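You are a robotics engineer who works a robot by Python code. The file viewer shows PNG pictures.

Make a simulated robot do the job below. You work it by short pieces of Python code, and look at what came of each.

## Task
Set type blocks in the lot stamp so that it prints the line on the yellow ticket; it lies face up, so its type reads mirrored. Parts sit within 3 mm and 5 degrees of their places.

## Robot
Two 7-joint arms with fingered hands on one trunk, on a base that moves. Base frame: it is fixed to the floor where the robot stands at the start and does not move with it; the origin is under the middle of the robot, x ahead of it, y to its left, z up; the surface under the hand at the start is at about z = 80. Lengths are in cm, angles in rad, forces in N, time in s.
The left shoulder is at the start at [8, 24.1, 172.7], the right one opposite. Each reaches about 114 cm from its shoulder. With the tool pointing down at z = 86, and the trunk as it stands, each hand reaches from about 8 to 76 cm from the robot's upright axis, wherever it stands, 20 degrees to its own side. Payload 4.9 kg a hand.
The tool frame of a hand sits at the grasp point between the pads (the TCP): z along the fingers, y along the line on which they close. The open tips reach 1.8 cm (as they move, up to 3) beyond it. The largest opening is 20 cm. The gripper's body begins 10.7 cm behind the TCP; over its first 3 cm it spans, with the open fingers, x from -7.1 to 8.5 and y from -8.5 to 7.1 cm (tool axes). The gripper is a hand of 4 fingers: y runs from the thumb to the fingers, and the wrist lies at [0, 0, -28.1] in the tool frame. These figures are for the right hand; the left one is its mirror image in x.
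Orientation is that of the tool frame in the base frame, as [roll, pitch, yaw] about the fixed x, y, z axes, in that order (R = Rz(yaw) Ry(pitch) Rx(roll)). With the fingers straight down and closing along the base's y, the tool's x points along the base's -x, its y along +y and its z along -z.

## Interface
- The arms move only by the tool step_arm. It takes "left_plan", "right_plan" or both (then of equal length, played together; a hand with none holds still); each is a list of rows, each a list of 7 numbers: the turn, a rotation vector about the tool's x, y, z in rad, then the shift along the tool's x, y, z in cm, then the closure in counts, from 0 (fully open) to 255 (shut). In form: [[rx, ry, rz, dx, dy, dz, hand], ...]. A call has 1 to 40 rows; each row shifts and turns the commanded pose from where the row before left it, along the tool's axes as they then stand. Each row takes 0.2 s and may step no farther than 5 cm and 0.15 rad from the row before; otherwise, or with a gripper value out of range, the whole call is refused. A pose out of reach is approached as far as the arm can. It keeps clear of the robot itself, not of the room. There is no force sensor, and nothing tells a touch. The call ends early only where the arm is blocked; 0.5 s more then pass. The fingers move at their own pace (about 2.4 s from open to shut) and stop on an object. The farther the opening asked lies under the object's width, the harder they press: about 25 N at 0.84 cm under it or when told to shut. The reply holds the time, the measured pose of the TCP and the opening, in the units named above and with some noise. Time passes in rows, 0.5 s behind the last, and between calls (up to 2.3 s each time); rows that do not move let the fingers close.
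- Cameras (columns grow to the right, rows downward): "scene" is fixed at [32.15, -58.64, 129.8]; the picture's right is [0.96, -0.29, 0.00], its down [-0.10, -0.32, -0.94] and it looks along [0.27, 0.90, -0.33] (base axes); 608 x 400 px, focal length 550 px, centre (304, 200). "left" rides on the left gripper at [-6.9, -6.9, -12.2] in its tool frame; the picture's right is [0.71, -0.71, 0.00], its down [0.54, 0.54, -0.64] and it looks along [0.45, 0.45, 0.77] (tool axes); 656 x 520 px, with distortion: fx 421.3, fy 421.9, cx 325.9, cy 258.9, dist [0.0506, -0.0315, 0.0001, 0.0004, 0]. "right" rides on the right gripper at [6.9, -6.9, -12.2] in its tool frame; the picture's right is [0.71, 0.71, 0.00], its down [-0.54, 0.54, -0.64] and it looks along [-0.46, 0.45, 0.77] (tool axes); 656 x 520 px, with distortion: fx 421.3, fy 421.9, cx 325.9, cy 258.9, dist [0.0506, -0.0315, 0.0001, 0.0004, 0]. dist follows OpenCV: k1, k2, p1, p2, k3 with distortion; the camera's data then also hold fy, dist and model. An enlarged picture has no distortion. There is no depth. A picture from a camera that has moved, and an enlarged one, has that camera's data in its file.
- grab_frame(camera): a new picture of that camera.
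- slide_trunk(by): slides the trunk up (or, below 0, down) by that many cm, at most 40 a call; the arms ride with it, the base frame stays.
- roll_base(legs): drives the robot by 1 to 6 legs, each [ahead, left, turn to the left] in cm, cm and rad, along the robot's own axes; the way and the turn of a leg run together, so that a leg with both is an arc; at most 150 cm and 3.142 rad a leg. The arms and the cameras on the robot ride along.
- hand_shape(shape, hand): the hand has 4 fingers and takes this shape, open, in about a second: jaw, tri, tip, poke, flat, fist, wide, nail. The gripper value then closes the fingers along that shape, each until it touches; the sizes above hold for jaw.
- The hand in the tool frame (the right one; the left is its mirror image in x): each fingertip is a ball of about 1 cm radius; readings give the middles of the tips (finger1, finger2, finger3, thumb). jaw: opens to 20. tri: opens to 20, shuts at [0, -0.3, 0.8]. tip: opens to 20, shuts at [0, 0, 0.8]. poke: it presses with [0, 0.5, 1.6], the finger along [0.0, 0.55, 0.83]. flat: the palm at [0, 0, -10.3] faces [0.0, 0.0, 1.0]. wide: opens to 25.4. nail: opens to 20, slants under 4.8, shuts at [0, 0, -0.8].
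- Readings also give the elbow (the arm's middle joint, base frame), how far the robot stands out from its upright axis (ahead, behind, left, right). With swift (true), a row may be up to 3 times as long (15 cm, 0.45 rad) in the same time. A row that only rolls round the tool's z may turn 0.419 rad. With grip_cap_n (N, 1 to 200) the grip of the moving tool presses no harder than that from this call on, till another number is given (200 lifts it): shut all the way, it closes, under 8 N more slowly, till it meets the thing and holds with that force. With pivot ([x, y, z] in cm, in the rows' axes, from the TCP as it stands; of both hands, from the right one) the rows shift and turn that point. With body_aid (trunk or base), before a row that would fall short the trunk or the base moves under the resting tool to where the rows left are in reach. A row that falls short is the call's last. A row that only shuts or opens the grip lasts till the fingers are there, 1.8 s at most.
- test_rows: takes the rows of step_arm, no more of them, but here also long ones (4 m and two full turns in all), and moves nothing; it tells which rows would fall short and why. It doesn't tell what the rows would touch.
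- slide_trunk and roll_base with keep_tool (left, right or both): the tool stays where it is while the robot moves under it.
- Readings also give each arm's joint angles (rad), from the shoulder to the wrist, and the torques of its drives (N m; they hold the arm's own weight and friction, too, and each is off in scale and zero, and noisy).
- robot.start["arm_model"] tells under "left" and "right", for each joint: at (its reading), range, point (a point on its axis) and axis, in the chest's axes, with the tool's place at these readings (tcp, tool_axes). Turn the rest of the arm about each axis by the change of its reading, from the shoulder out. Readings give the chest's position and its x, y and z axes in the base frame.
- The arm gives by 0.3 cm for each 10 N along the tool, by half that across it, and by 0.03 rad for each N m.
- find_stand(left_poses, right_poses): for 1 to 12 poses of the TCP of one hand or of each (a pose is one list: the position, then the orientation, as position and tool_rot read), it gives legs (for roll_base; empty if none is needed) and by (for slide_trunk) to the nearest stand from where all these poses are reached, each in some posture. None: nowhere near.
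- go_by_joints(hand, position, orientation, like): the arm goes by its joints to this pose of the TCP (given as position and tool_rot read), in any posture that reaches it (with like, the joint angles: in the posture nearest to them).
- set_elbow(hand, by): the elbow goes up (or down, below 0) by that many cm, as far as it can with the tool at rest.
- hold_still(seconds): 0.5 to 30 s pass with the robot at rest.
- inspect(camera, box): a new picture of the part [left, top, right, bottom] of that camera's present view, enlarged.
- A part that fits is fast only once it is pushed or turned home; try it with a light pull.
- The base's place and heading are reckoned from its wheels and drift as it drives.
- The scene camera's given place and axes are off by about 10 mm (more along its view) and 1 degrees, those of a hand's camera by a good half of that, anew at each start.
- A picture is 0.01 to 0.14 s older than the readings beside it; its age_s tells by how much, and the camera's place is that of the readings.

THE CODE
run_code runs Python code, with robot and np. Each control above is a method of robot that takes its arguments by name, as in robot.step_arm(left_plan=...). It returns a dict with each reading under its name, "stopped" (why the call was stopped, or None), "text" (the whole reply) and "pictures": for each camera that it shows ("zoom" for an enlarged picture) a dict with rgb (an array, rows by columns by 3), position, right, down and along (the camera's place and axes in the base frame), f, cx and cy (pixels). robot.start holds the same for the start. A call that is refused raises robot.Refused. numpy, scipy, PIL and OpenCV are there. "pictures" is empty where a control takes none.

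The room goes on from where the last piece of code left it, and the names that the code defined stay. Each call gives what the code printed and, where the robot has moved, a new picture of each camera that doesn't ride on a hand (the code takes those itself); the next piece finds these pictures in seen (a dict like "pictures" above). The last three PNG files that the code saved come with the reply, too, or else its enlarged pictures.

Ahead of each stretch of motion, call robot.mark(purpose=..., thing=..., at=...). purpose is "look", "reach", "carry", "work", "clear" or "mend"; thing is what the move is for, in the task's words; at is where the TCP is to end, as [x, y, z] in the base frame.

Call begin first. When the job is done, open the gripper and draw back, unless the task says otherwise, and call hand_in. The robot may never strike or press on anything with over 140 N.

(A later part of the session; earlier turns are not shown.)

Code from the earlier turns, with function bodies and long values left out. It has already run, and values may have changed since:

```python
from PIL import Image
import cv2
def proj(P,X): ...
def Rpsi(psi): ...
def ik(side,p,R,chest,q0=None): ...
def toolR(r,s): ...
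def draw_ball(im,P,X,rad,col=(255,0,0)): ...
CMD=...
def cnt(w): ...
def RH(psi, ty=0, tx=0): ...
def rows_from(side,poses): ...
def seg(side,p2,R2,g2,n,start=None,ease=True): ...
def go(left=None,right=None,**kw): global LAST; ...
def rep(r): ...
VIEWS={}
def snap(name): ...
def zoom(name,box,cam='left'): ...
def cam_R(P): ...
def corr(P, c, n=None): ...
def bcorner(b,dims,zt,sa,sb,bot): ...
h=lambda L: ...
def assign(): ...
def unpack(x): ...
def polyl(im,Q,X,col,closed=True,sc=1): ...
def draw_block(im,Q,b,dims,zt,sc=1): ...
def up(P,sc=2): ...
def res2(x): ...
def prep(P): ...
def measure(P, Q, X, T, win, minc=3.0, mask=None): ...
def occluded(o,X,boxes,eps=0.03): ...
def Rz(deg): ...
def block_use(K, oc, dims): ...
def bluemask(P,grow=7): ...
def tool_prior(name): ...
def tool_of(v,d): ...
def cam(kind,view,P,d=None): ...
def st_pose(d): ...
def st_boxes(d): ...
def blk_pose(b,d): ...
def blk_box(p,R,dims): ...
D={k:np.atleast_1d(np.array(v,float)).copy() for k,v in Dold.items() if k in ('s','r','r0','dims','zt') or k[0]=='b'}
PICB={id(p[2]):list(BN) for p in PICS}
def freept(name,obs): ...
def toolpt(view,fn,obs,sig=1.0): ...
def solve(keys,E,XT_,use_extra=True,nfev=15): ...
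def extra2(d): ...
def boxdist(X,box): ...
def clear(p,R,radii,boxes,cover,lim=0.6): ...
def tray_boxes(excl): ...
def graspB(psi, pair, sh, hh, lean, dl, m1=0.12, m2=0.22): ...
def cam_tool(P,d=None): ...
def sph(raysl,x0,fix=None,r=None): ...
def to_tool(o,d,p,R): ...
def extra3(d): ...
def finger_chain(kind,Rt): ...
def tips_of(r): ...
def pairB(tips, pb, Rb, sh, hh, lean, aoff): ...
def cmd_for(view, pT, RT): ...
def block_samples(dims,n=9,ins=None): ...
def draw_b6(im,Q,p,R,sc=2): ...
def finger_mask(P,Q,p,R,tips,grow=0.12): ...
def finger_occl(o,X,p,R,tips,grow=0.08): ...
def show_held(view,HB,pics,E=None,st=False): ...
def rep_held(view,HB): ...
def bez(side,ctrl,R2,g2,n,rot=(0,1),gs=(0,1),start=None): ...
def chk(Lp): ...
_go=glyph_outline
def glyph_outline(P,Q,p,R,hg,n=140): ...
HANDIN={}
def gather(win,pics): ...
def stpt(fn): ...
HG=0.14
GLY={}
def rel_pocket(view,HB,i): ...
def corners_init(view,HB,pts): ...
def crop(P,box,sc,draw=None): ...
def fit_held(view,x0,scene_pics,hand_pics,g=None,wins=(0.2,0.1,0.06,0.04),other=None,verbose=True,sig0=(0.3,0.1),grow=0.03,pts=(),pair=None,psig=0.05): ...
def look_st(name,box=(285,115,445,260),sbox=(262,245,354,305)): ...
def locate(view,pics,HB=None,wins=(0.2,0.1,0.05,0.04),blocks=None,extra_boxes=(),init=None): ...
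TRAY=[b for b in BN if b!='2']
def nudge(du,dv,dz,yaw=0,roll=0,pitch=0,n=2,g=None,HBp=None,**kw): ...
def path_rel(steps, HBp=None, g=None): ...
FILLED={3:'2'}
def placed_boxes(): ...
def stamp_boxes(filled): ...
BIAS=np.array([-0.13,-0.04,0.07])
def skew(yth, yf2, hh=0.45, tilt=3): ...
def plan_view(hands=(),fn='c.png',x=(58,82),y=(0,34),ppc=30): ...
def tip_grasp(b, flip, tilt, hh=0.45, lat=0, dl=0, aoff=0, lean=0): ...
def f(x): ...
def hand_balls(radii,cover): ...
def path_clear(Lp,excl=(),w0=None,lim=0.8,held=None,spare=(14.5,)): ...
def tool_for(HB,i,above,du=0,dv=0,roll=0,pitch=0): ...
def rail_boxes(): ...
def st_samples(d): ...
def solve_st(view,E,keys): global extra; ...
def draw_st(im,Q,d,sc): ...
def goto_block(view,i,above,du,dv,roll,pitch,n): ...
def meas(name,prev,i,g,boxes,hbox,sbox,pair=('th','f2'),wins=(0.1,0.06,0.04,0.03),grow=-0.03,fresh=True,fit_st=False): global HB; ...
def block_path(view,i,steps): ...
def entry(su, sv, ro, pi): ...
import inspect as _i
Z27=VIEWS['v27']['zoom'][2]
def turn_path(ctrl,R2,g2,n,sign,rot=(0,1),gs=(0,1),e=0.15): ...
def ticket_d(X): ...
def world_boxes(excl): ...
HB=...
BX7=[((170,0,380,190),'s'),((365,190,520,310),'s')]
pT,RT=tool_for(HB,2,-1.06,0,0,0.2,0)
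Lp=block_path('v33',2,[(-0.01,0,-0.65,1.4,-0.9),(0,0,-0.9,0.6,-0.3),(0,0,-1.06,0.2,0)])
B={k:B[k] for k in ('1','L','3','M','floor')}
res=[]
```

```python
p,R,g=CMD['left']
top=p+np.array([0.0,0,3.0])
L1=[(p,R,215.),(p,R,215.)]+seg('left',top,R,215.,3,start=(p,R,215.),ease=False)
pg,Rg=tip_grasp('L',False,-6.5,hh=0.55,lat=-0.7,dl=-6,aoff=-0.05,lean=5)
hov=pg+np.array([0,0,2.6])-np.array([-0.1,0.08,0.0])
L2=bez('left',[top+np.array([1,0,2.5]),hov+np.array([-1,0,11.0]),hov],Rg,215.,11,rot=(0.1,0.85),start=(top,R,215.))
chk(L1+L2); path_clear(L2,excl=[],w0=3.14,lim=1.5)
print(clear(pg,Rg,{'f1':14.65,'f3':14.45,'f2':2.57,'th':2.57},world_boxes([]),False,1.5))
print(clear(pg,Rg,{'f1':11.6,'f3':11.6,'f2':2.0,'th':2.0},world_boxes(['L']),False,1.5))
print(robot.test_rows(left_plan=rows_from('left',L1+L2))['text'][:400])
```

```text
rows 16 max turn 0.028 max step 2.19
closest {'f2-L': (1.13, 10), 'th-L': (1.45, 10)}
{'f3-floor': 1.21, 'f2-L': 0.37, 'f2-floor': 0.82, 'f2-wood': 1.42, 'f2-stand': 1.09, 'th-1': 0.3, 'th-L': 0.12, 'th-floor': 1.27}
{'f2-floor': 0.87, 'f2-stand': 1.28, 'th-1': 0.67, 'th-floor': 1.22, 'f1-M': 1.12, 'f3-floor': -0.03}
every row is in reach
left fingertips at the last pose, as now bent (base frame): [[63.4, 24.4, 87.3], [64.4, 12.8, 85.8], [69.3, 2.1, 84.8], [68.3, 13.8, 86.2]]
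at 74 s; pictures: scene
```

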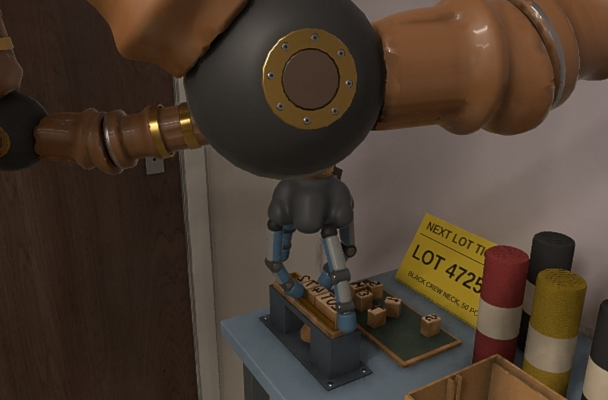

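```python
robot.mark(purpose='clear',thing='type block 7',at=[float(x) for x in top])
r=go(left=L1)
assert r['stopped'] is None
ZS=zoom(None,(272,250,364,312),'scene'); Image.fromarray(up(ZS)).save('c.png')
t=tips_of(r); ok=np.linalg.norm(t['f2'][:2])>2.4 and np.linalg.norm(t['th'][:2])>2.4
print(ok)
if ok:
    robot.mark(purpose='reach',thing='type block L',at=[float(x) for x in pg])
    r=go(left=L2)
    snap('v35'); D['v35']=np.zeros(6)
    Image.fromarray(up(VIEWS['v35']['P'])).save('b.png')
    ZS=zoom(None,(290,245,430,340),'scene'); Image.fromarray(up(ZS)).save('a.png')
```

```text
t 76.4 stopped None pos [54.58, 13.3, 93.73] err [-0.07  -0.016 -0.078] roterr(mrad) [ 2.37  -1.033  2.104] w 3.05
 tips [[-14.18, 0.0, -0.98], [0.08, 2.54, 0.82], [14.29, -0.01, -1.0], [0.03, -2.57, 0.74]]  q [0.11, 0.056, -0.361, 1.785, 0.009, -1.84, -2.758]  tau [-0.56, 15.51, -0.72, 13.53, 0.08, 0.03, 0.16] chest [0.59, -0.07, 159.65]
True
t 79.1 stopped None pos [66.43, 13.17, 86.65] err [-0.05  -0.055  0.011] roterr(mrad) [ 2.116 -0.224 -1.901] w 3.05
 tips [[-14.59, -0.04, -1.28], [0.08, 2.54, 0.82], [14.57, -0.02, -1.32], [0.03, -2.57, 0.74]]  q [0.03, 0.305, -0.389, 1.304, -0.033, -1.576, -2.545]  tau [0.15, 21.9, 0.54, 13.68, -0.35, 0.13, 0.05] chest [0.76, -0.11, 159.58]
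cam in tool [ -6.962  -6.888 -12.275] [0.4529, 0.4539, 0.7674]
at 79 s; pictures: scene, c.png, b.png, a.png
```

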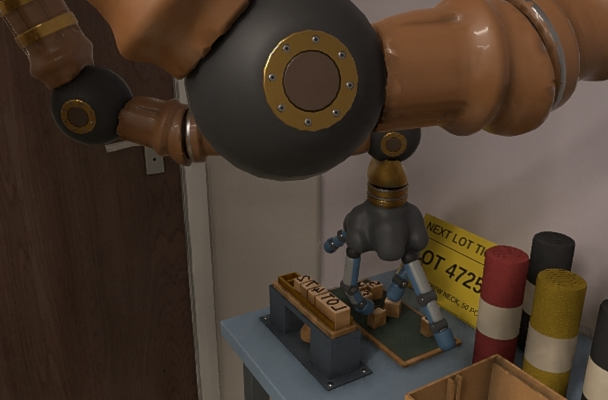

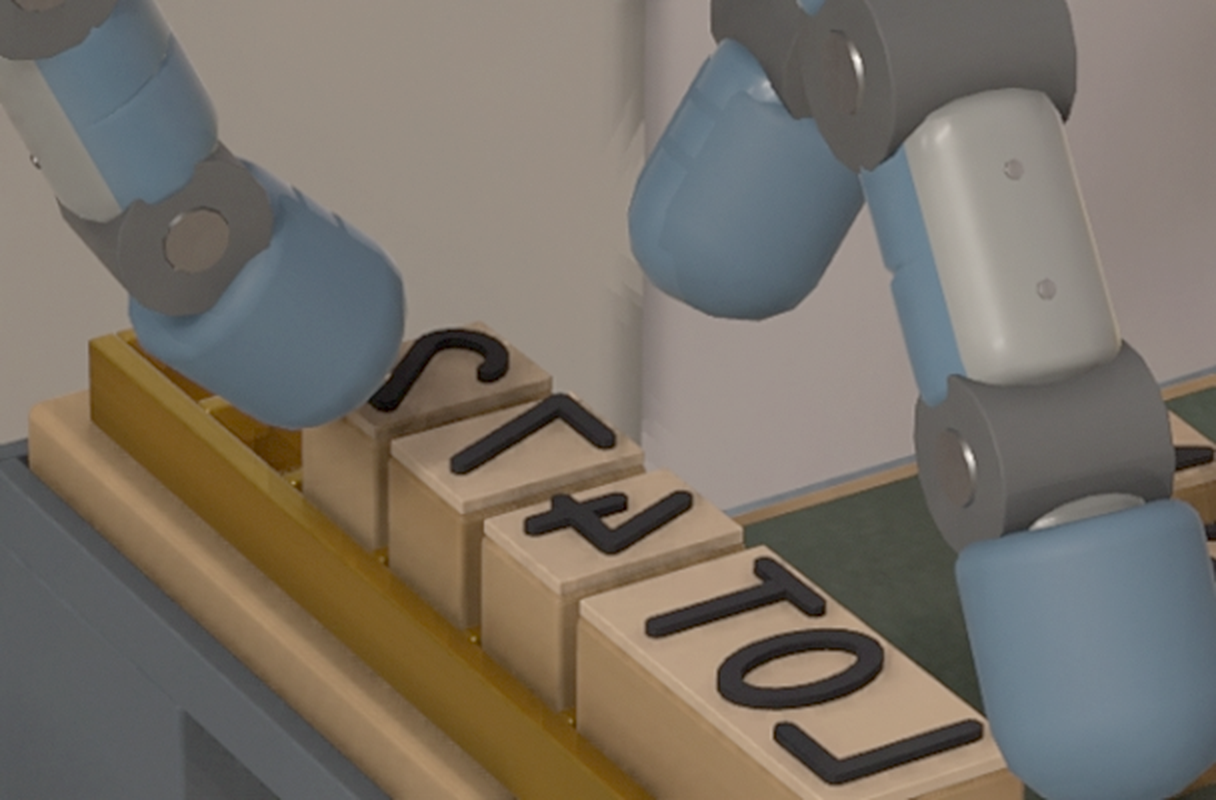

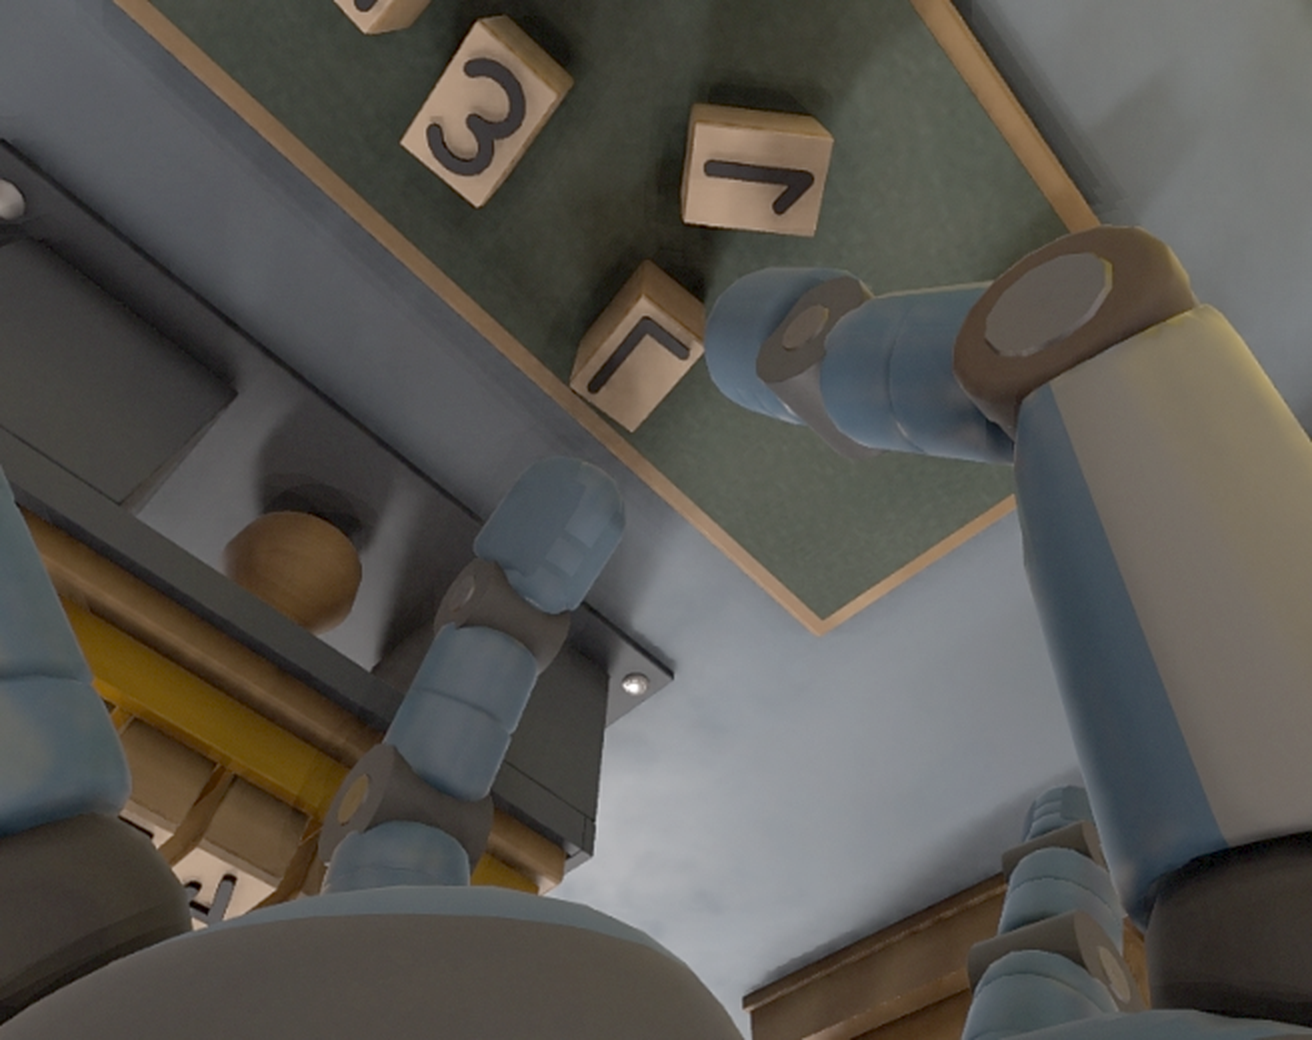

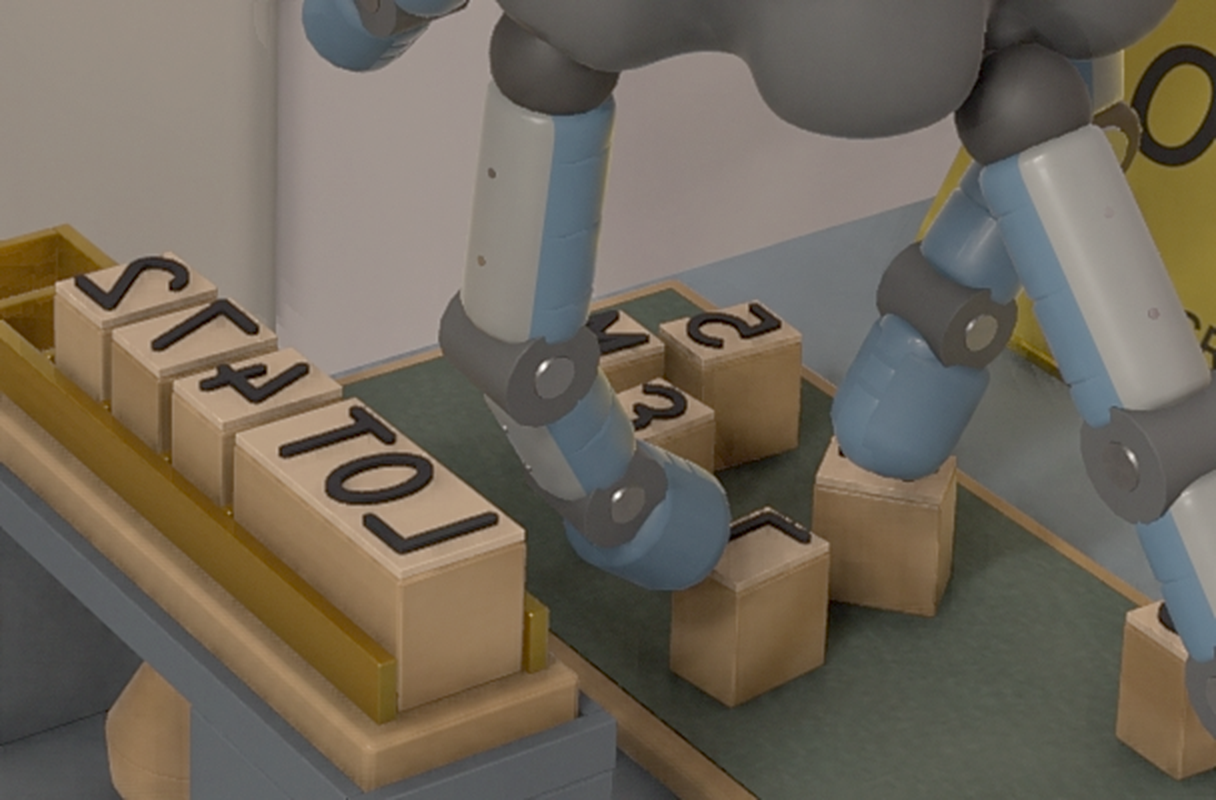

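```python
Z1=zoom('v35',(270,40,430,225)); Z2=zoom('v35',(155,0,300,110)); ZL=zoom('v35',(265,120,375,225))
locate('v35',[(Z1,'b'),(Z2,'b'),(ZL,'b')],None,wins=(0.25,0.12,0.06,0.04))
HANDIN[id(ZS)]=('v35',[]); PICB[id(ZS)]=['L','1','5']
old={b:D['b'+b].copy() for b in TRAY}
for win in (0.05,0.04):
    E=gather(win,[('l','v35',Z1,'b'),('l','v35',Z2,'b'),('l','v35',ZL,'b'),('l','v27',Z27,'b'),('s',None,ZS,'b')])
    E=[e for e in E if e[3] not in ('b7',)]
    s=solve(['v35','b1','bL','b3'],E,[],use_extra=False)
print(s.cost,[(e[3],len(e[4])) for e in E],{b:D['b'+b]-old[b] for b in ('1','L','3')},D['v35'])
pT,RT=tool_of('v35',D); print('true-cmd',pT-CMD['left'][0])
Q=cam('l','v35',ZL); GLY['L']=glyph_outline(ZL,Q,*blk_pose('L',D),HG)
print(len(GLY['L'][0]),GLY['L'][0].min(0),GLY['L'][0].max(0))
im=up(Z1); Q=cam('l','v35',Z1)
for b in TRAY: draw_b6(im,Q,*blk_pose(b,D))
pb,Rb=blk_pose('L',D)
for q in proj(Q,pb+(GLY['L'][0]+[0,0,HG])@Rb.T): cv2.circle(im,(int(q[0]*2+.5),int(q[1]*2+.5)),2,(0,255,0),-1)
Image.fromarray(im).save('a.png')
# overlay the finger model on the scene picture
im=up(ZS); Q=cam('s',None,ZS); draw_st(im,Q,D,2)
for n,L in hand_balls({'f1':14.59,'f3':14.57,'f2':2.54,'th':2.57},False).items():
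    for l in L:
        X=pT+RT@l[0]; q=proj(Q,X)[0]; rr=l[1]*Q['f']/np.linalg.norm(X-Q['position'])
        cv2.circle(im,(int(q[0]*2),int(q[1]*2)),int(rr*2),(0,255,0),1)
Image.fromarray(im).save('b.png')
```

```text
locate 23.5 [('b3', 22), ('b1', 53), ('bL', 50), ('bM', 14), ('b3', 60), ('bL', 56)] d [0.051 0.075 0.035] [ 0.264  0.194 -0.121] true-cmd [-0.006  0.069  0.071] [ 3.065 -0.508 -2.847]
21.963688406021213 [('b3', 24), ('b1', 59), ('bL', 51), ('bM', 16), ('b3', 60), ('bL', 57), ('b1', 51), ('bL', 58), ('bS', 40), ('bL', 36), ('b1', 36), ('b5', 39)] {'1': array([-0.016, -0.005,  0.13 ]), 'L': array([-0.003, -0.001,  0.138]), '3': array([ 0.   , -0.025,  0.068])} [ 0.036  0.055 -0.01   0.001 -0.    -0.001]
true-cmd [-0.02   0.049  0.027]
91 [-1.022 -0.693  0.   ] [1.052 0.678 0.   ]
at 79 s; pictures: a.png, b.png
```

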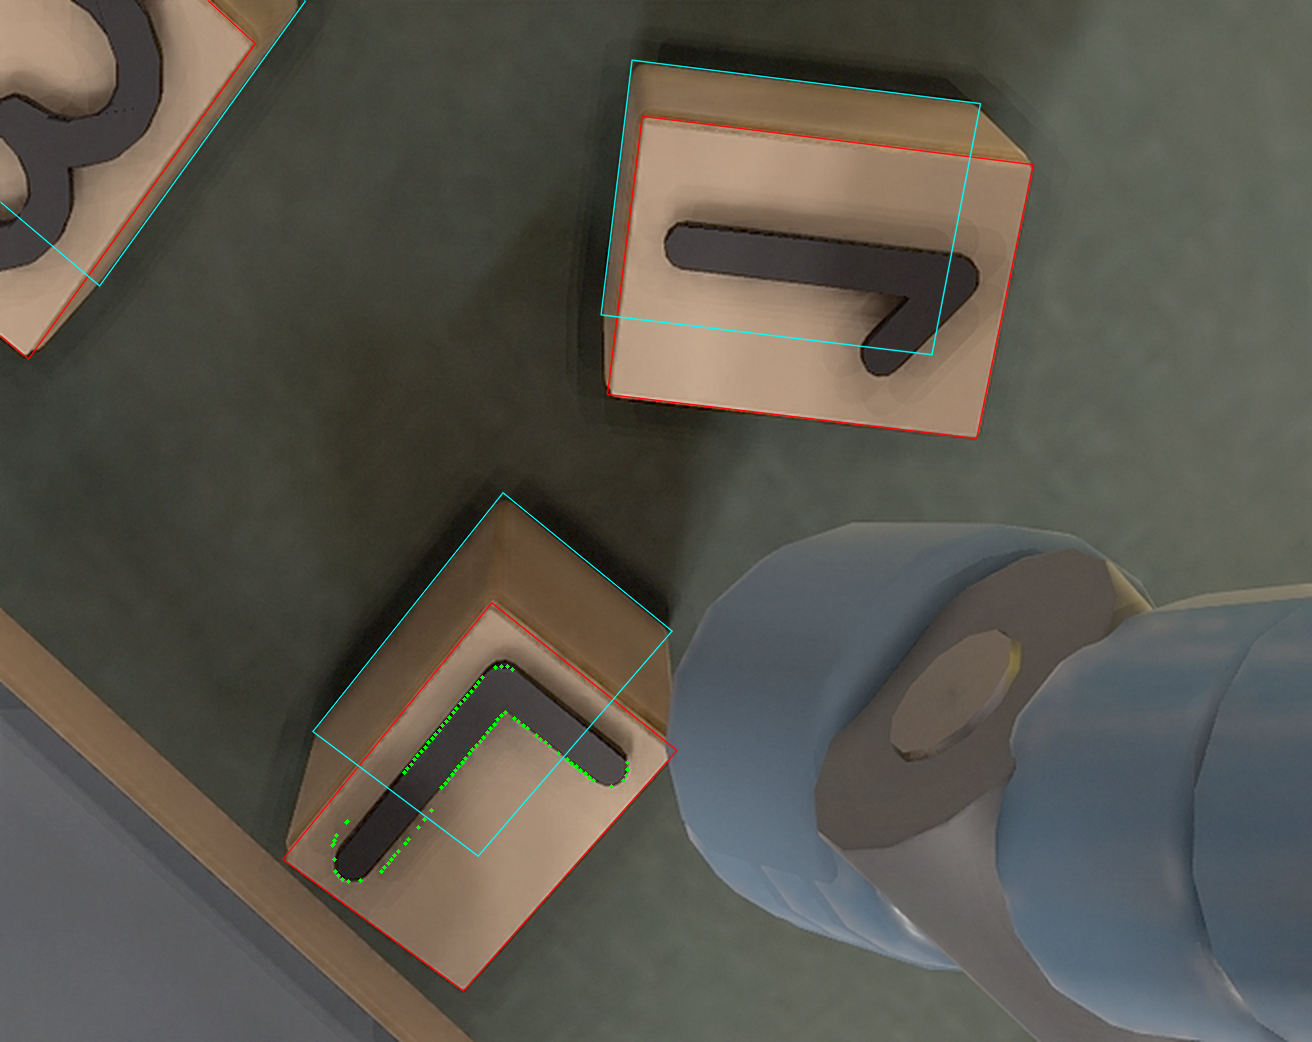

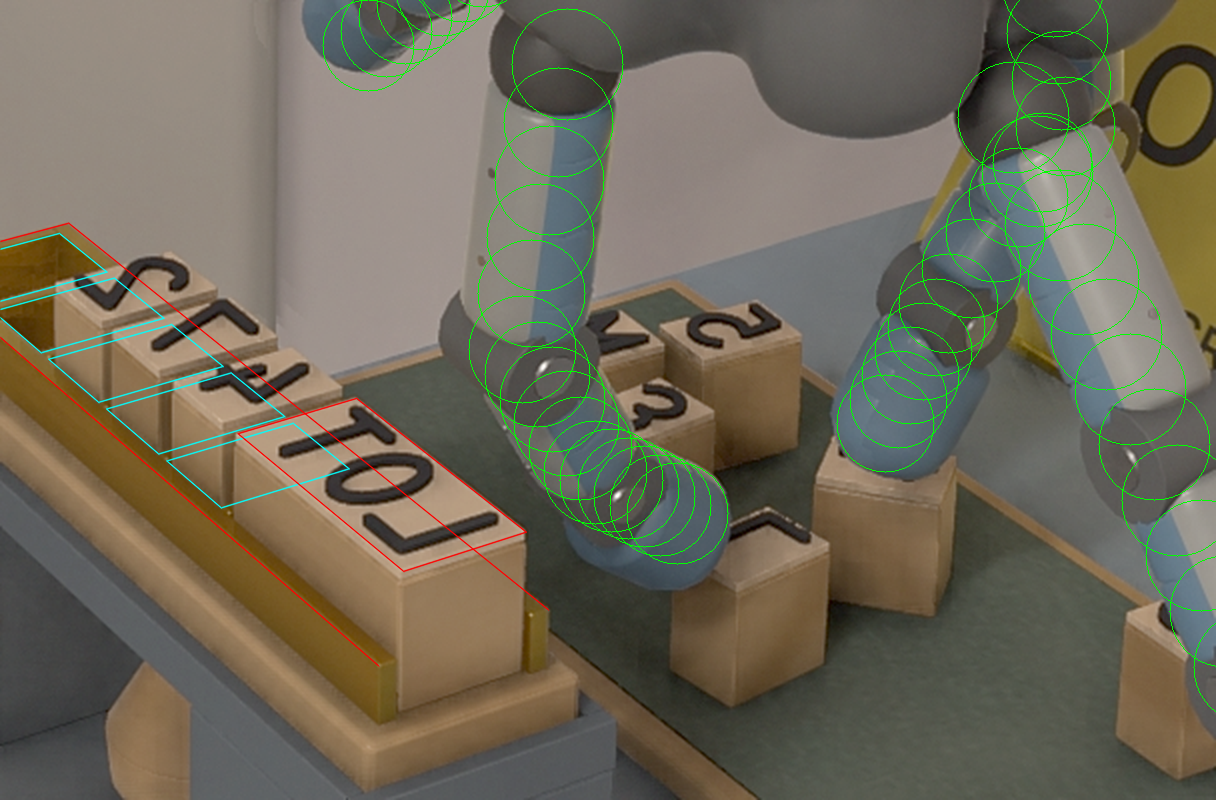

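```python
src=_i.getsource(_go).replace('def glyph_outline(P,Q,p,R,hg,n=140):','def _go2(P,Q,p,R,hg,n=140,fr=0.42):').replace('0.42*(hi-lo)','fr*(hi-lo)')
exec(src)
Q=cam('l','v35',ZL); pb,Rb=blk_pose('L',D); GLY['L']=_go2(Q,Q,pb,Rb,HG,fr=0.22)
print(len(GLY['L'][0]),GLY['L'][0].min(0),GLY['L'][0].max(0))
im=up(ZL); draw_b6(im,Q,pb,Rb)
for q in proj(Q,pb+(GLY['L'][0]+[0,0,HG])@Rb.T): cv2.circle(im,(int(q[0]*2+.5),int(q[1]*2+.5)),2,(0,255,0),-1)
Image.fromarray(im).save('a.png')
B=world_boxes([])
for lat,hh,aoff in [(-0.7,-1.2,0.05),(-0.7,-0.4,0.05),(-0.7,0.2,0.05),(-0.6,0.5,0.03),(-0.45,0.55,0),(-0.35,0.55,-0.03),(-0.3,0.55,-0.05)]:
    pg,Rg=tip_grasp('L',False,-6.5,hh=hh,lat=lat,dl=-6,aoff=aoff,lean=5)
    print(lat,hh,clear(pg,Rg,{'f1':14.6,'f3':14.6,'f2':2.54,'th':2.57},B,False,1.1),(Rb.T@(pg+Rg@np.array([0,-2.1,0.75])-pb)).round(2),(Rb.T@(pg+Rg@np.array([0,2.1,0.75])-pb)).round(2))
```

```text
117 [-1.025 -0.599  0.   ] [1.051 0.589 0.   ]
-0.7 -1.2 {'f2-L': 0.5, 'th-1': 0.9, 'th-L': 0.77} [-2.05  0.93  1.43] [2.11 0.49 1.07]
-0.7 -0.4 {'f2-L': 0.24, 'th-1': 0.48, 'th-L': 0.32} [-2.05  0.93  0.63] [2.11 0.49 0.27]
-0.7 0.2 {'f2-L': 0.24, 'th-1': 0.31, 'th-L': 0.22} [-2.05  0.93  0.03] [ 2.11  0.49 -0.33]
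-0.6 0.5 {'f2-L': 0.25, 'f2-floor': 0.88, 'th-1': 0.19, 'th-L': 0.21} [-2.04  0.82 -0.27] [ 2.12  0.39 -0.63]
-0.45 0.55 {'f2-L': 0.26, 'f2-floor': 0.83, 'th-1': 0.11, 'th-L': 0.2} [-2.03  0.67 -0.32] [ 2.13  0.23 -0.68]
-0.35 0.55 {'f2-L': 0.28, 'f2-floor': 0.83, 'th-1': 0.07, 'th-L': 0.18} [-2.01  0.57 -0.32] [ 2.15  0.13 -0.68]
-0.3 0.55 {'f2-L': 0.3, 'f2-floor': 0.83, 'f2-stand': 1.09, 'th-1': 0.06, 'th-L': 0.17} [-1.99  0.52 -0.32] [ 2.17  0.08 -0.68]
at 79 s; pictures: a.png
```

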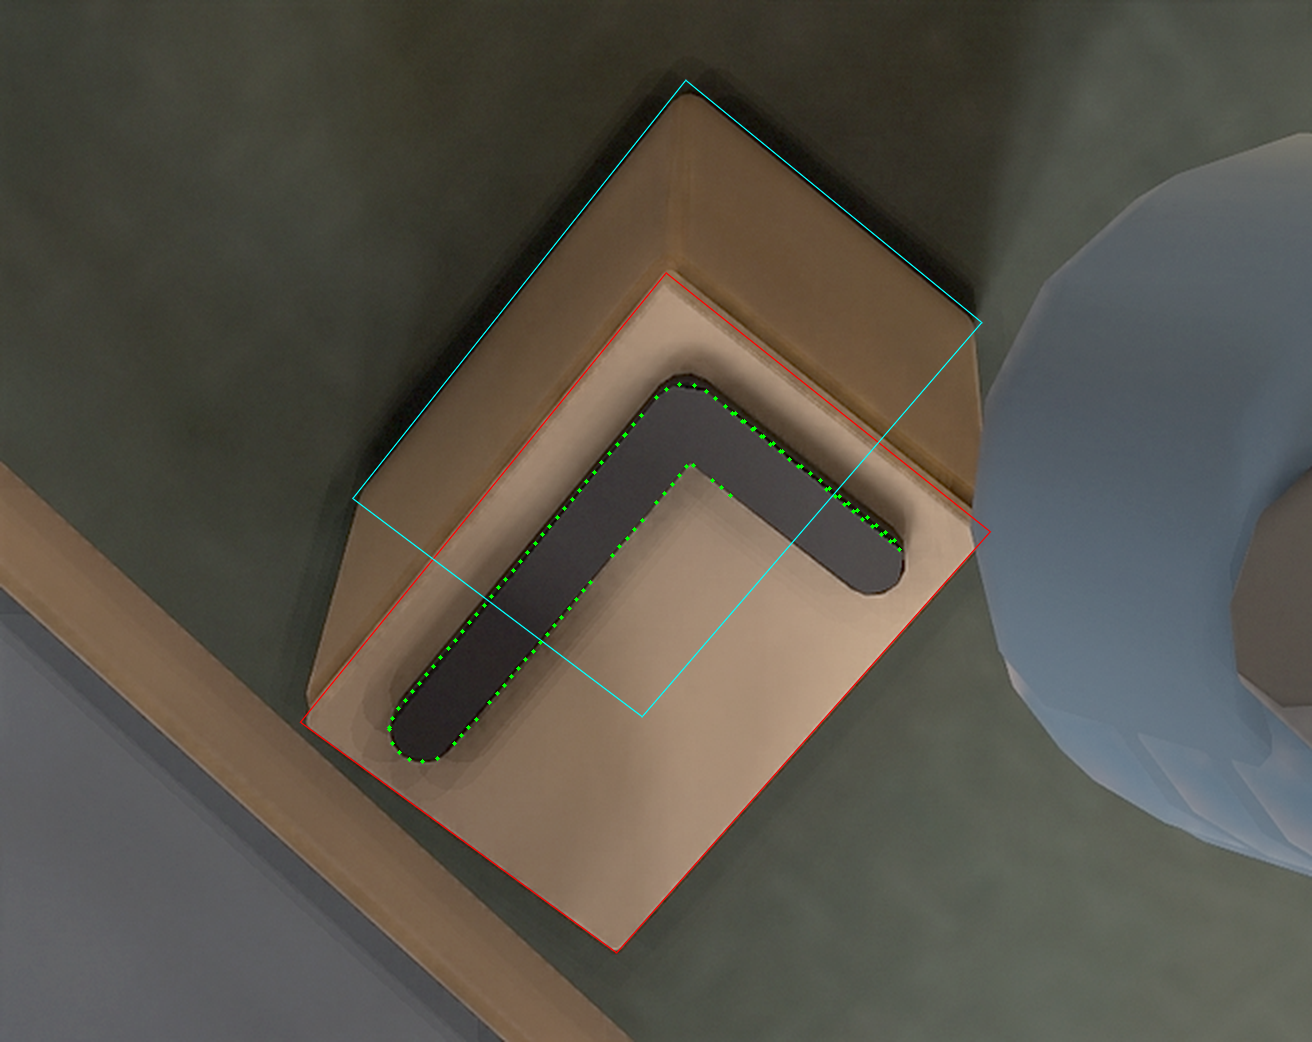

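```python
g1=_go2(Q,Q,pb,Rb,HG,fr=0.22); g2=_go2(Q,Q,pb,Rb,HG,fr=0.42)
k1=~((g1[0][:,0]<-0.6)&(g1[0][:,1]>-0.15)&(g1[1][:,0]>-0.5)); k2=(g2[0][:,0]<-0.6)&(g2[0][:,1]>-0.15)&(g2[1][:,0]>-0.5)&(g2[0][:,1]<0.65)
GLY['L']=(np.vstack([g1[0][k1],g2[0][k2]]),np.vstack([g1[1][k1],g2[1][k2]]))
print(len(GLY['L'][0]),GLY['L'][0].min(0),GLY['L'][0].max(0))
Lp=[]
for lat,hh,aoff in [(-0.7,-1.6,0.05),(-0.7,-0.9,0.05),(-0.7,-0.25,0.05),(-0.68,0.2,0.05),(-0.62,0.48,0.04)]:
    pg,Rg=tip_grasp('L',False,-6.5,hh=hh,lat=lat,dl=-6,aoff=aoff,lean=5); pc,Rc=cmd_for('v35',pg,Rg); Lp.append((pc,Rc,215.))
r=go(left=Lp)
snap('v36'); D['v36']=np.zeros(6)
Z1=zoom('v36',(270,60,450,260)); Z2=zoom('v36',(120,0,300,130)); ZS=zoom(None,(345,275,430,340),'scene')
locate('v36',[(Z1,'b'),(Z2,'b')],None,init='v35')
pT,RT=tool_of('v36',D); pb,Rb=blk_pose('L',D)
print({k:(Rb.T@(pT+RT@t-pb)).round(2).tolist() for k,t in tips_of(r).items()})
print(clear(pT,RT,{'f1':14.6,'f3':14.6,'f2':2.54,'th':2.57},B,False,1.1))
im=up(Z1); Q=cam('l','v36',Z1)
for b in TRAY: draw_b6(im,Q,*blk_pose(b,D))
Image.fromarray(im).save('a.png')
im=up(ZS); Q=cam('s',None,ZS)
for b in TRAY: draw_b6(im,Q,*blk_pose(b,D))
Image.fromarray(im).save('b.png')
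```

```text
117 [-1.025 -0.599  0.   ] [1.051 0.643 0.   ]
t 80.4 stopped None pos [66.35, 13.33, 84.05] err [-0.116 -0.025 -0.032] roterr(mrad) [0.024 4.697 1.226] w 3.05
 tips [[-14.59, -0.04, -1.28], [0.08, 2.54, 0.82], [14.57, -0.02, -1.32], [0.03, -2.57, 0.74]]  q [0.026, 0.312, -0.387, 1.232, -0.023, -1.513, -2.534]  tau [-0.3, 22.59, 0.99, 13.2, -0.41, 0.19, 0.09] chest [0.75, -0.1, 159.58]
cam in tool [ -6.894  -6.794 -12.151] [0.4555, 0.4544, 0.7656]
locate 9.2 [('b3', 16), ('b1', 48), ('bL', 48), ('bM', 14), ('b3', 58)] d [0.06  0.102 0.056] [ 0.708 -0.022 -0.339] true-cmd [-0.095  0.066 -0.008] [-0.248  4.147  0.142]
{'f1': [-1.09, -13.64, 3.16], 'f2': [2.62, 0.4, -0.75], 'f3': [1.6, 15.22, -0.02], 'th': [-2.45, 0.87, -0.25]}
{'f2-L': 0.31, 'f2-floor': 0.87, 'th-1': 0.2, 'th-L': 0.15}
at 80 s; pictures: scene, a.png, b.png
```

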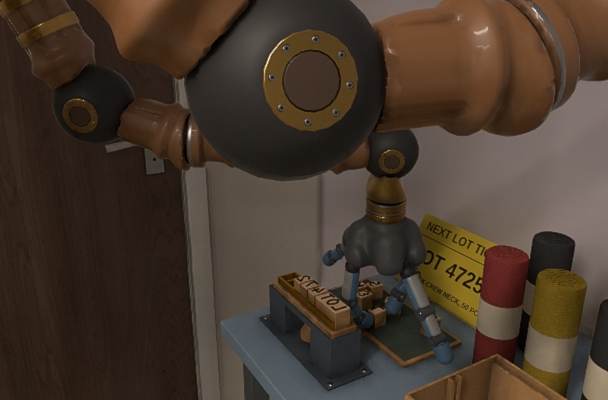

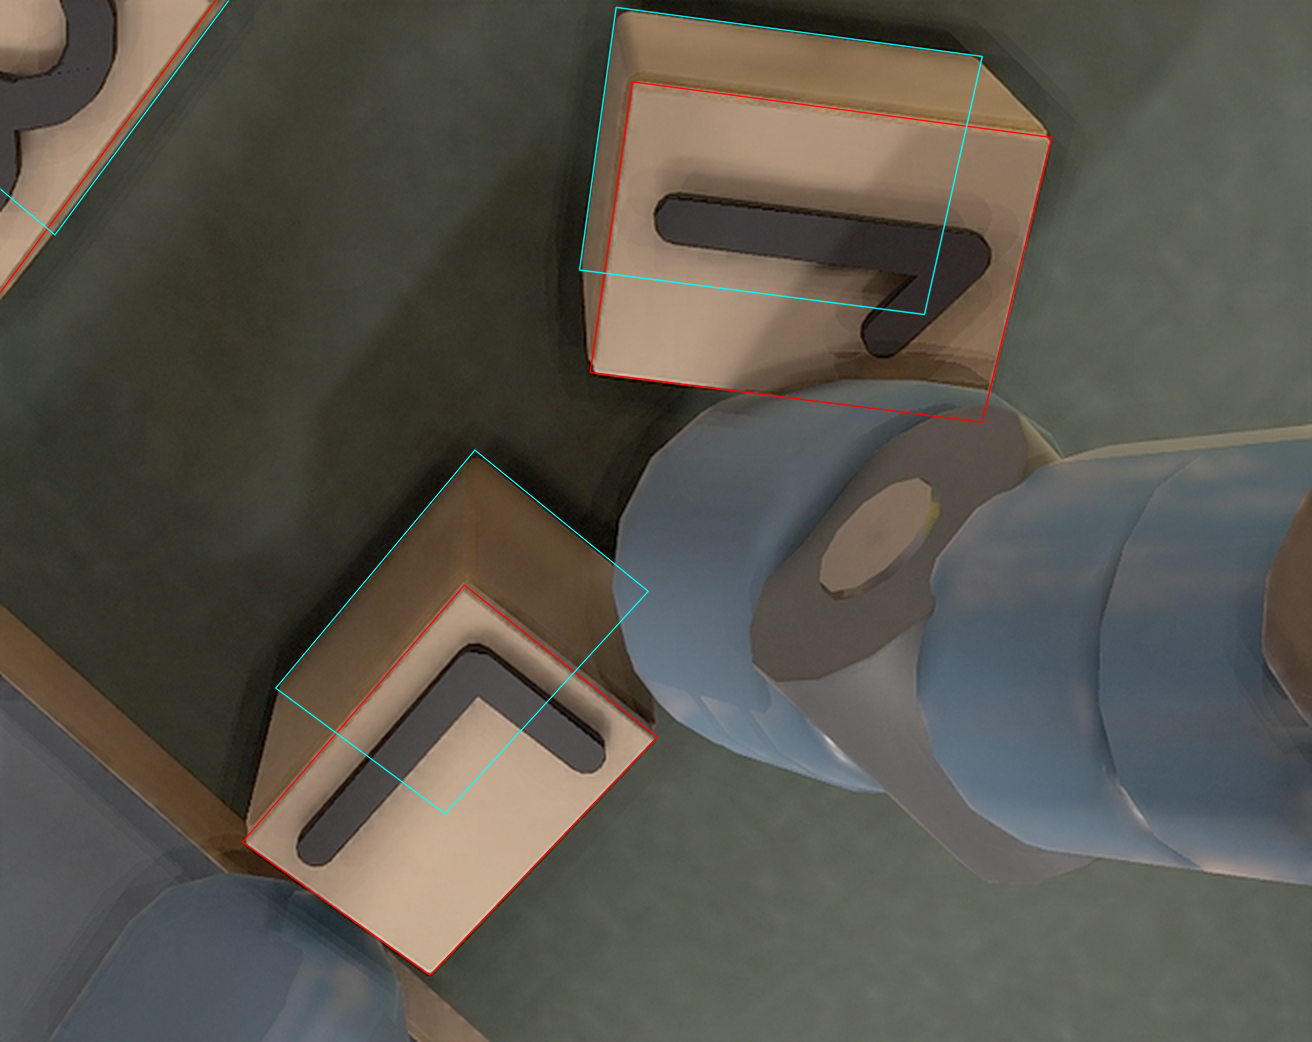

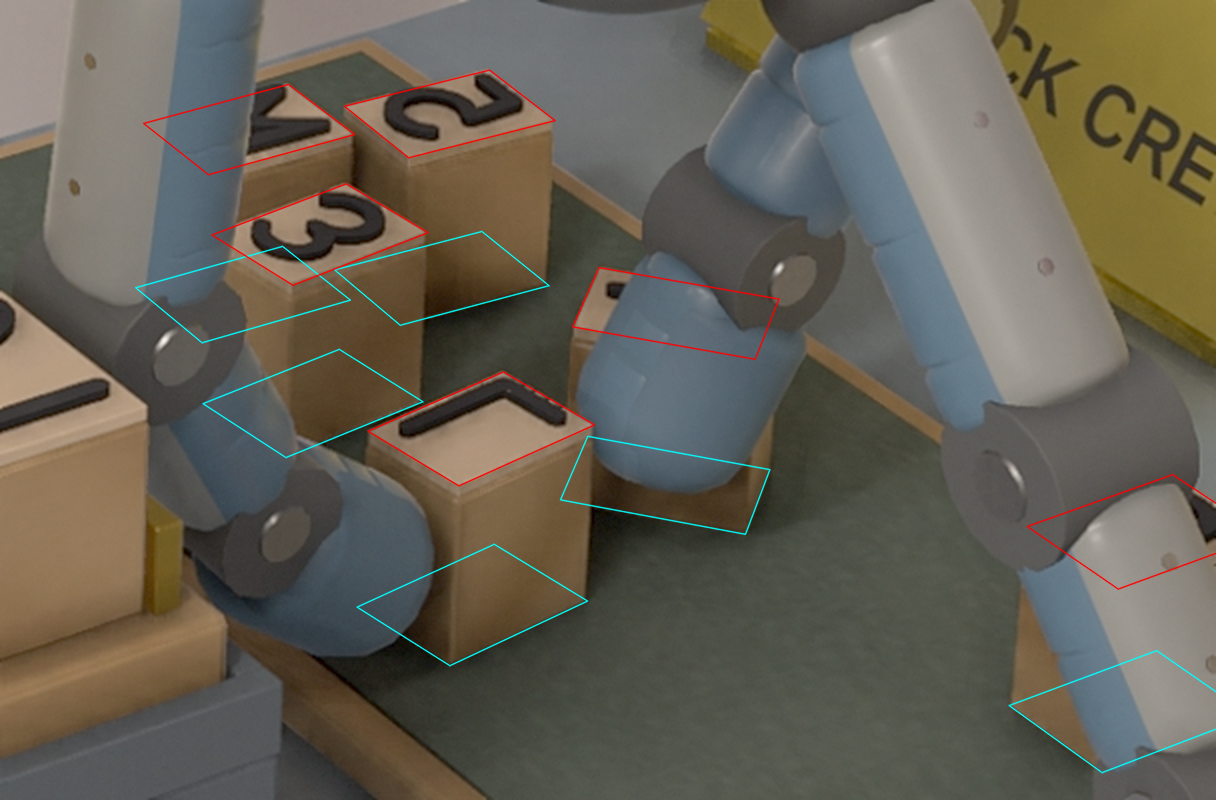

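```python
dlt=Rb@np.array([0.02,-0.36,-0.06])
print(clear(pT+dlt,RT,{'f1':14.6,'f3':14.6,'f2':2.54,'th':2.57},B,False,1.1))
p,R,g=CMD['left']
HB=(RT.T@(pb-(pT+dlt)),RT.T@Rb)
Lp=[(p+dlt*0.6,R,215.),(p+dlt,R,215.),(p+dlt,R,215.),(p+dlt,R,229.)]
r=go(left=Lp,grip_cap_n=14)
t=tips_of(r); assert 3.5<t['f2'][1]-t['th'][1]<4.6
robot.mark(purpose='carry',thing='type block L',at=[float(x) for x in tool_for(HB,5,-0.8)[0]])
p=CMD['left'][0]
r=go(left=[(p+np.array([0,0,z]),R,229.) for z in (0.5,1.2,1.8)])
TRAY.remove('L')
snap('v37'); D['v37']=np.zeros(6)
Z=zoom('v37',(255,125,415,270)); Z1=zoom('v37',(320,50,450,150)); Z2=zoom('v37',(150,0,310,130)); ZS=zoom(None,(345,275,430,340),'scene')
locate('v37',[(Z1,'b'),(Z2,'b')],HB,init='v36')
HB,E=fit_held('v37',HB,[ZS],[Z],'L',wins=(0.2,0.1,0.06,0.04),pair=('th','f2'),grow=-0.03,psig=0.15); rep_held('v37',HB)
show_held('v37',HB,[('s',ZS),('l',Z)],E)
```

```text
{'f2-L': 0.33, 'f2-floor': 0.81, 'f2-stand': 1.08, 'th-1': 0.02, 'th-L': 0.13}
t 82.2 stopped None pos [66.11, 13.57, 84.01] err [-0.211 -0.116 -0.012] roterr(mrad) [-1.382  2.253  1.004] w 2.63
 tips [[-13.05, -0.05, -0.04], [0.0, 1.99, 0.75], [13.45, 0.02, -0.49], [0.06, -1.99, 0.72]]  q [0.031, 0.307, -0.386, 1.237, -0.024, -1.511, -2.541]  tau [-0.48, 22.75, 1.02, 13.54, -0.32, 0.19, 0.14] chest [0.74, -0.1, 159.58]
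t 83.3 stopped None pos [66.15, 13.64, 85.83] err [-0.171 -0.046  0.008] roterr(mrad) [-1.382  2.253  1.004] w 2.63
 tips [[-12.72, 0.04, 0.08], [0.0, 1.99, 0.75], [11.7, 0.0, 0.62], [0.06, -1.99, 0.72]]  q [0.038, 0.3, -0.386, 1.292, -0.026, -1.559, -2.546]  tau [-1.13, 22.99, 0.83, 13.01, -0.33, -0.02, 0.23] chest [0.73, -0.1, 159.58]
cam in tool [ -6.902  -6.914 -12.2  ] [0.4551, 0.4554, 0.7652]
locate 13.1 [('b1', 61), ('bM', 18), ('b3', 46)] d [0.082 0.056 0.056] [-0.058 -0.786 -0.378] true-cmd [-0.081  0.016  0.064] [-2.455  1.533 -0.232]
held cost 17.9 n [137, 207] sd [0.003 0.004 0.004] [0.14  0.099 0.144]
in tool [-0.285  0.017  0.2  ] world euler [   0.886    1.179 -161.775]
  f2 [ 1.943  0.095 -0.702]
  th [-2.016  0.406 -0.433]
at 83 s; pictures: scene, a.png, b.png
```

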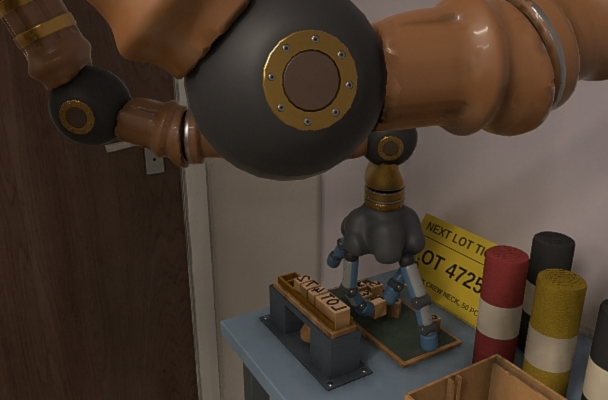

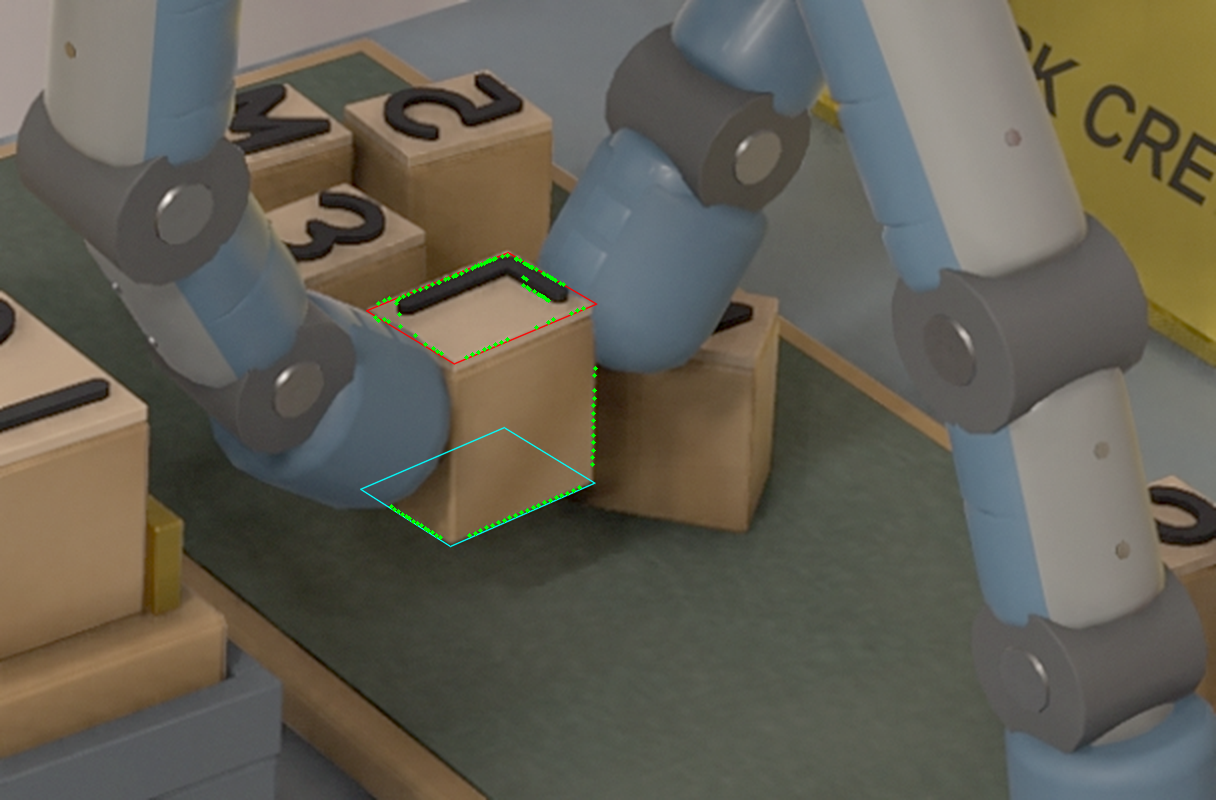

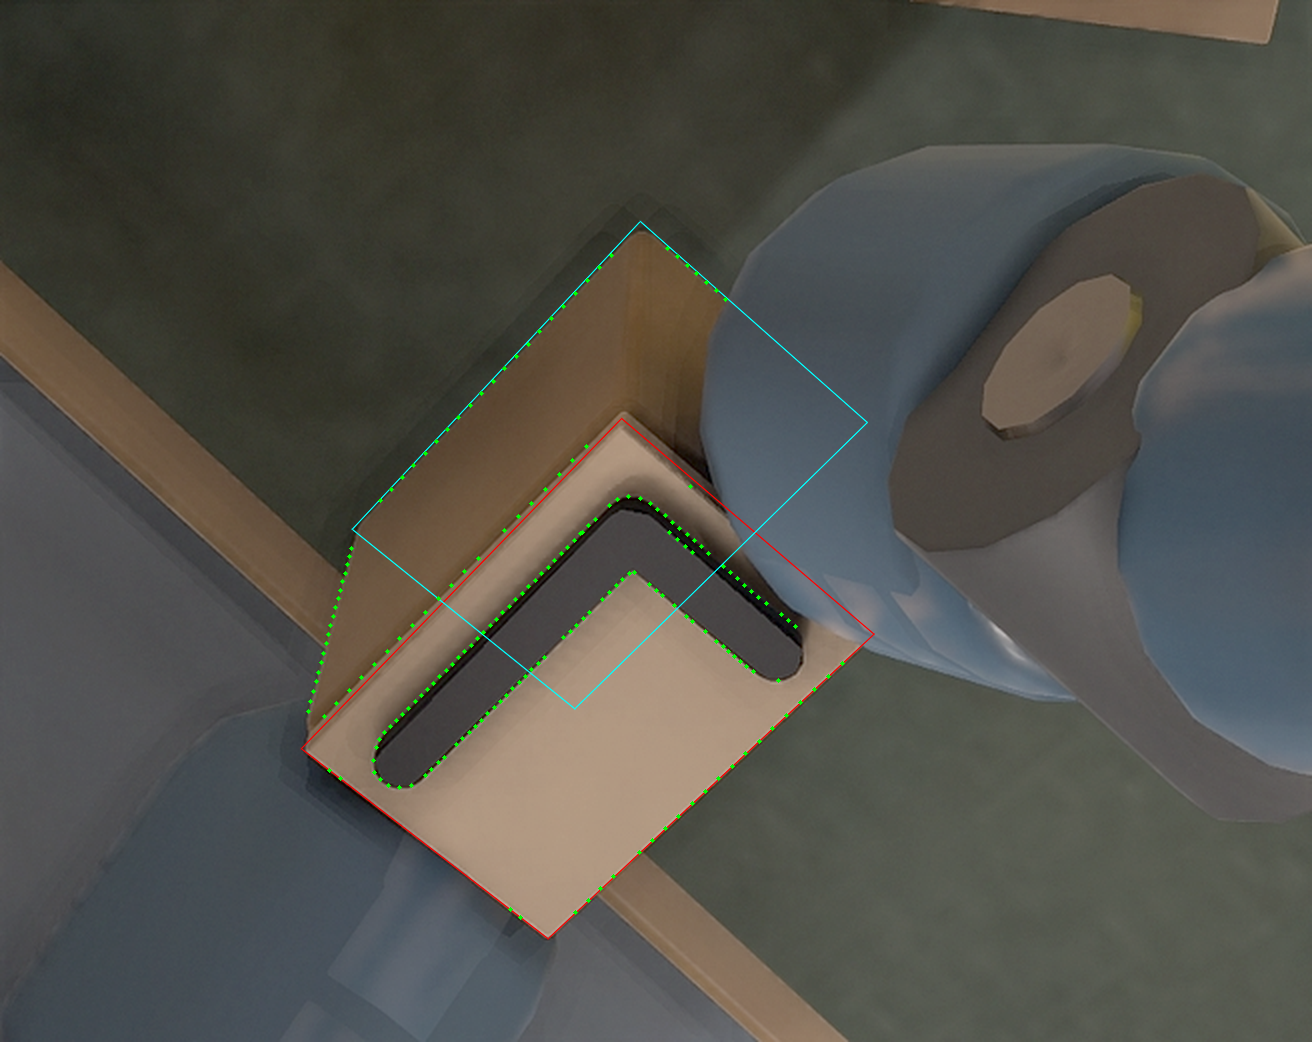

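```python
for dep,ro,pi_ in [(0.33,-3,-2),(-0.48,-2.25,-1.5),(-0.7,-1.5,-0.9),(-0.85,-1.2,-0.6),(-1.0,-0.6,-0.3)]:
    pT,RT=tool_for(HB,5,dep,0,0,ro,pi_)
    print(dep,clear(pT,RT,{'f1':11.6,'f3':11.6,'f2':2.0,'th':2.0},stamp_boxes(list(FILLED)),False,1.2))
pT,RT=tool_for(HB,5,1.1,0.05,-0.05,-3,-2); pe=pT-BIAS
p,R,g=CMD['left']
Lp=turn_path([p+np.array([0.3,0,12]),np.array([63,16,100.0]),pe+np.array([0.3,0,4.5]),pe],RT,229.,28,+1,rot=(0.12,0.98),e=0.12)
chk(Lp); path_clear(Lp,held=HB,lim=2.0,spare=(11.5,13.0))
print(np.array([q[0] for q in Lp]).round(1)[::2].tolist())
print(robot.test_rows(left_plan=rows_from('left',Lp))['text'][:400])
```

```text
0.33 {}
-0.48 {'f2-rails': 0.55, 'th-rails': 0.71, 'f1-LOT': 0.9}
-0.7 {'f2-rails': 0.32, 'th-rails': 0.52, 'f1-LOT': 0.54, 'f1-p1': 1.16}
-0.85 {'f2-rails': 0.16, 'f2-wood': 1.2, 'th-rails': 0.38, 'f1-LOT': 0.33, 'f1-p1': 1.04}
-1.0 {'f2-rails': 0.01, 'f2-wood': 1.04, 'th-rails': 0.25, 'f1-LOT': 0.07, 'f1-p1': 0.91}
turn 175.1780655684535
rows 28 max turn 0.144 max step 1.24
closest {'th-1': (1.25, 0), 'blk-1': (1.58, 0), 'blk-rails': (0.94, 27), 'blk-wood': (1.99, 27)}
[[66.3, 13.7, 86.2], [66.3, 13.7, 87.2], [66.3, 13.7, 88.7], [66.2, 13.9, 90.4], [65.8, 14.1, 92.5], [65.0, 14.5, 94.6], [63.6, 15.3, 96.4], [61.6, 16.3, 97.4], [59.5, 17.4, 97.6], [57.4, 18.3, 97.1], [55.7, 19.1, 96.4], [54.3, 19.7, 95.4], [53.5, 20.1, 94.3], [53.1, 20.2, 93.3]]
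every row is in reach
left fingertips at the last pose, as now bent (base frame): [[55.0, 7.8, 95.0], [54.9, 20.4, 92.2], [50.9, 31.4, 90.4], [50.9, 19.7, 92.3]]
at 83 s; pictures: scene
```

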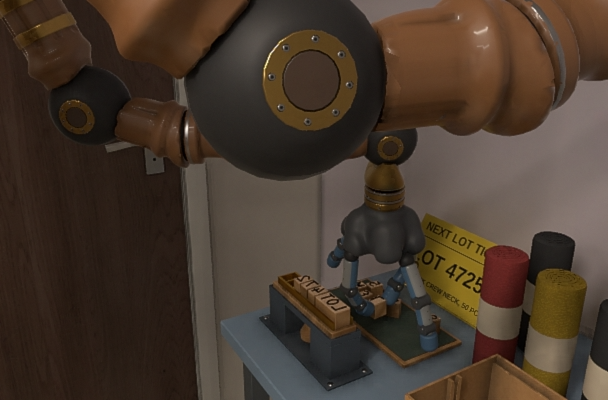

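```python
r=go(left=Lp)
snap('v38'); D['v38']=np.zeros(6)
Image.fromarray(up(VIEWS['v38']['P'])).save('b.png')
ZS=zoom(None,(255,235,347,300),'scene'); Image.fromarray(up(ZS)).save('a.png')
```

```text
t 89.6 stopped None pos [52.93, 20.12, 92.81] err [-0.125 -0.075 -0.139] roterr(mrad) [-0.031 -3.62  -2.374] w 2.63
 tips [[-12.28, -0.07, 0.44], [0.0, 1.99, 0.75], [11.61, 0.03, 0.58], [0.06, -1.99, 0.72]]  q [0.056, -0.023, -0.035, 1.834, 0.178, -1.798, 0.19]  tau [-0.51, 12.96, -0.98, 13.21, 0.39, -0.09, 0.14] chest [0.7, -0.12, 159.62]
cam in tool [ -6.849  -6.862 -12.115] [0.4562, 0.4561, 0.7642]
at 90 s; pictures: scene, b.png, a.png
```

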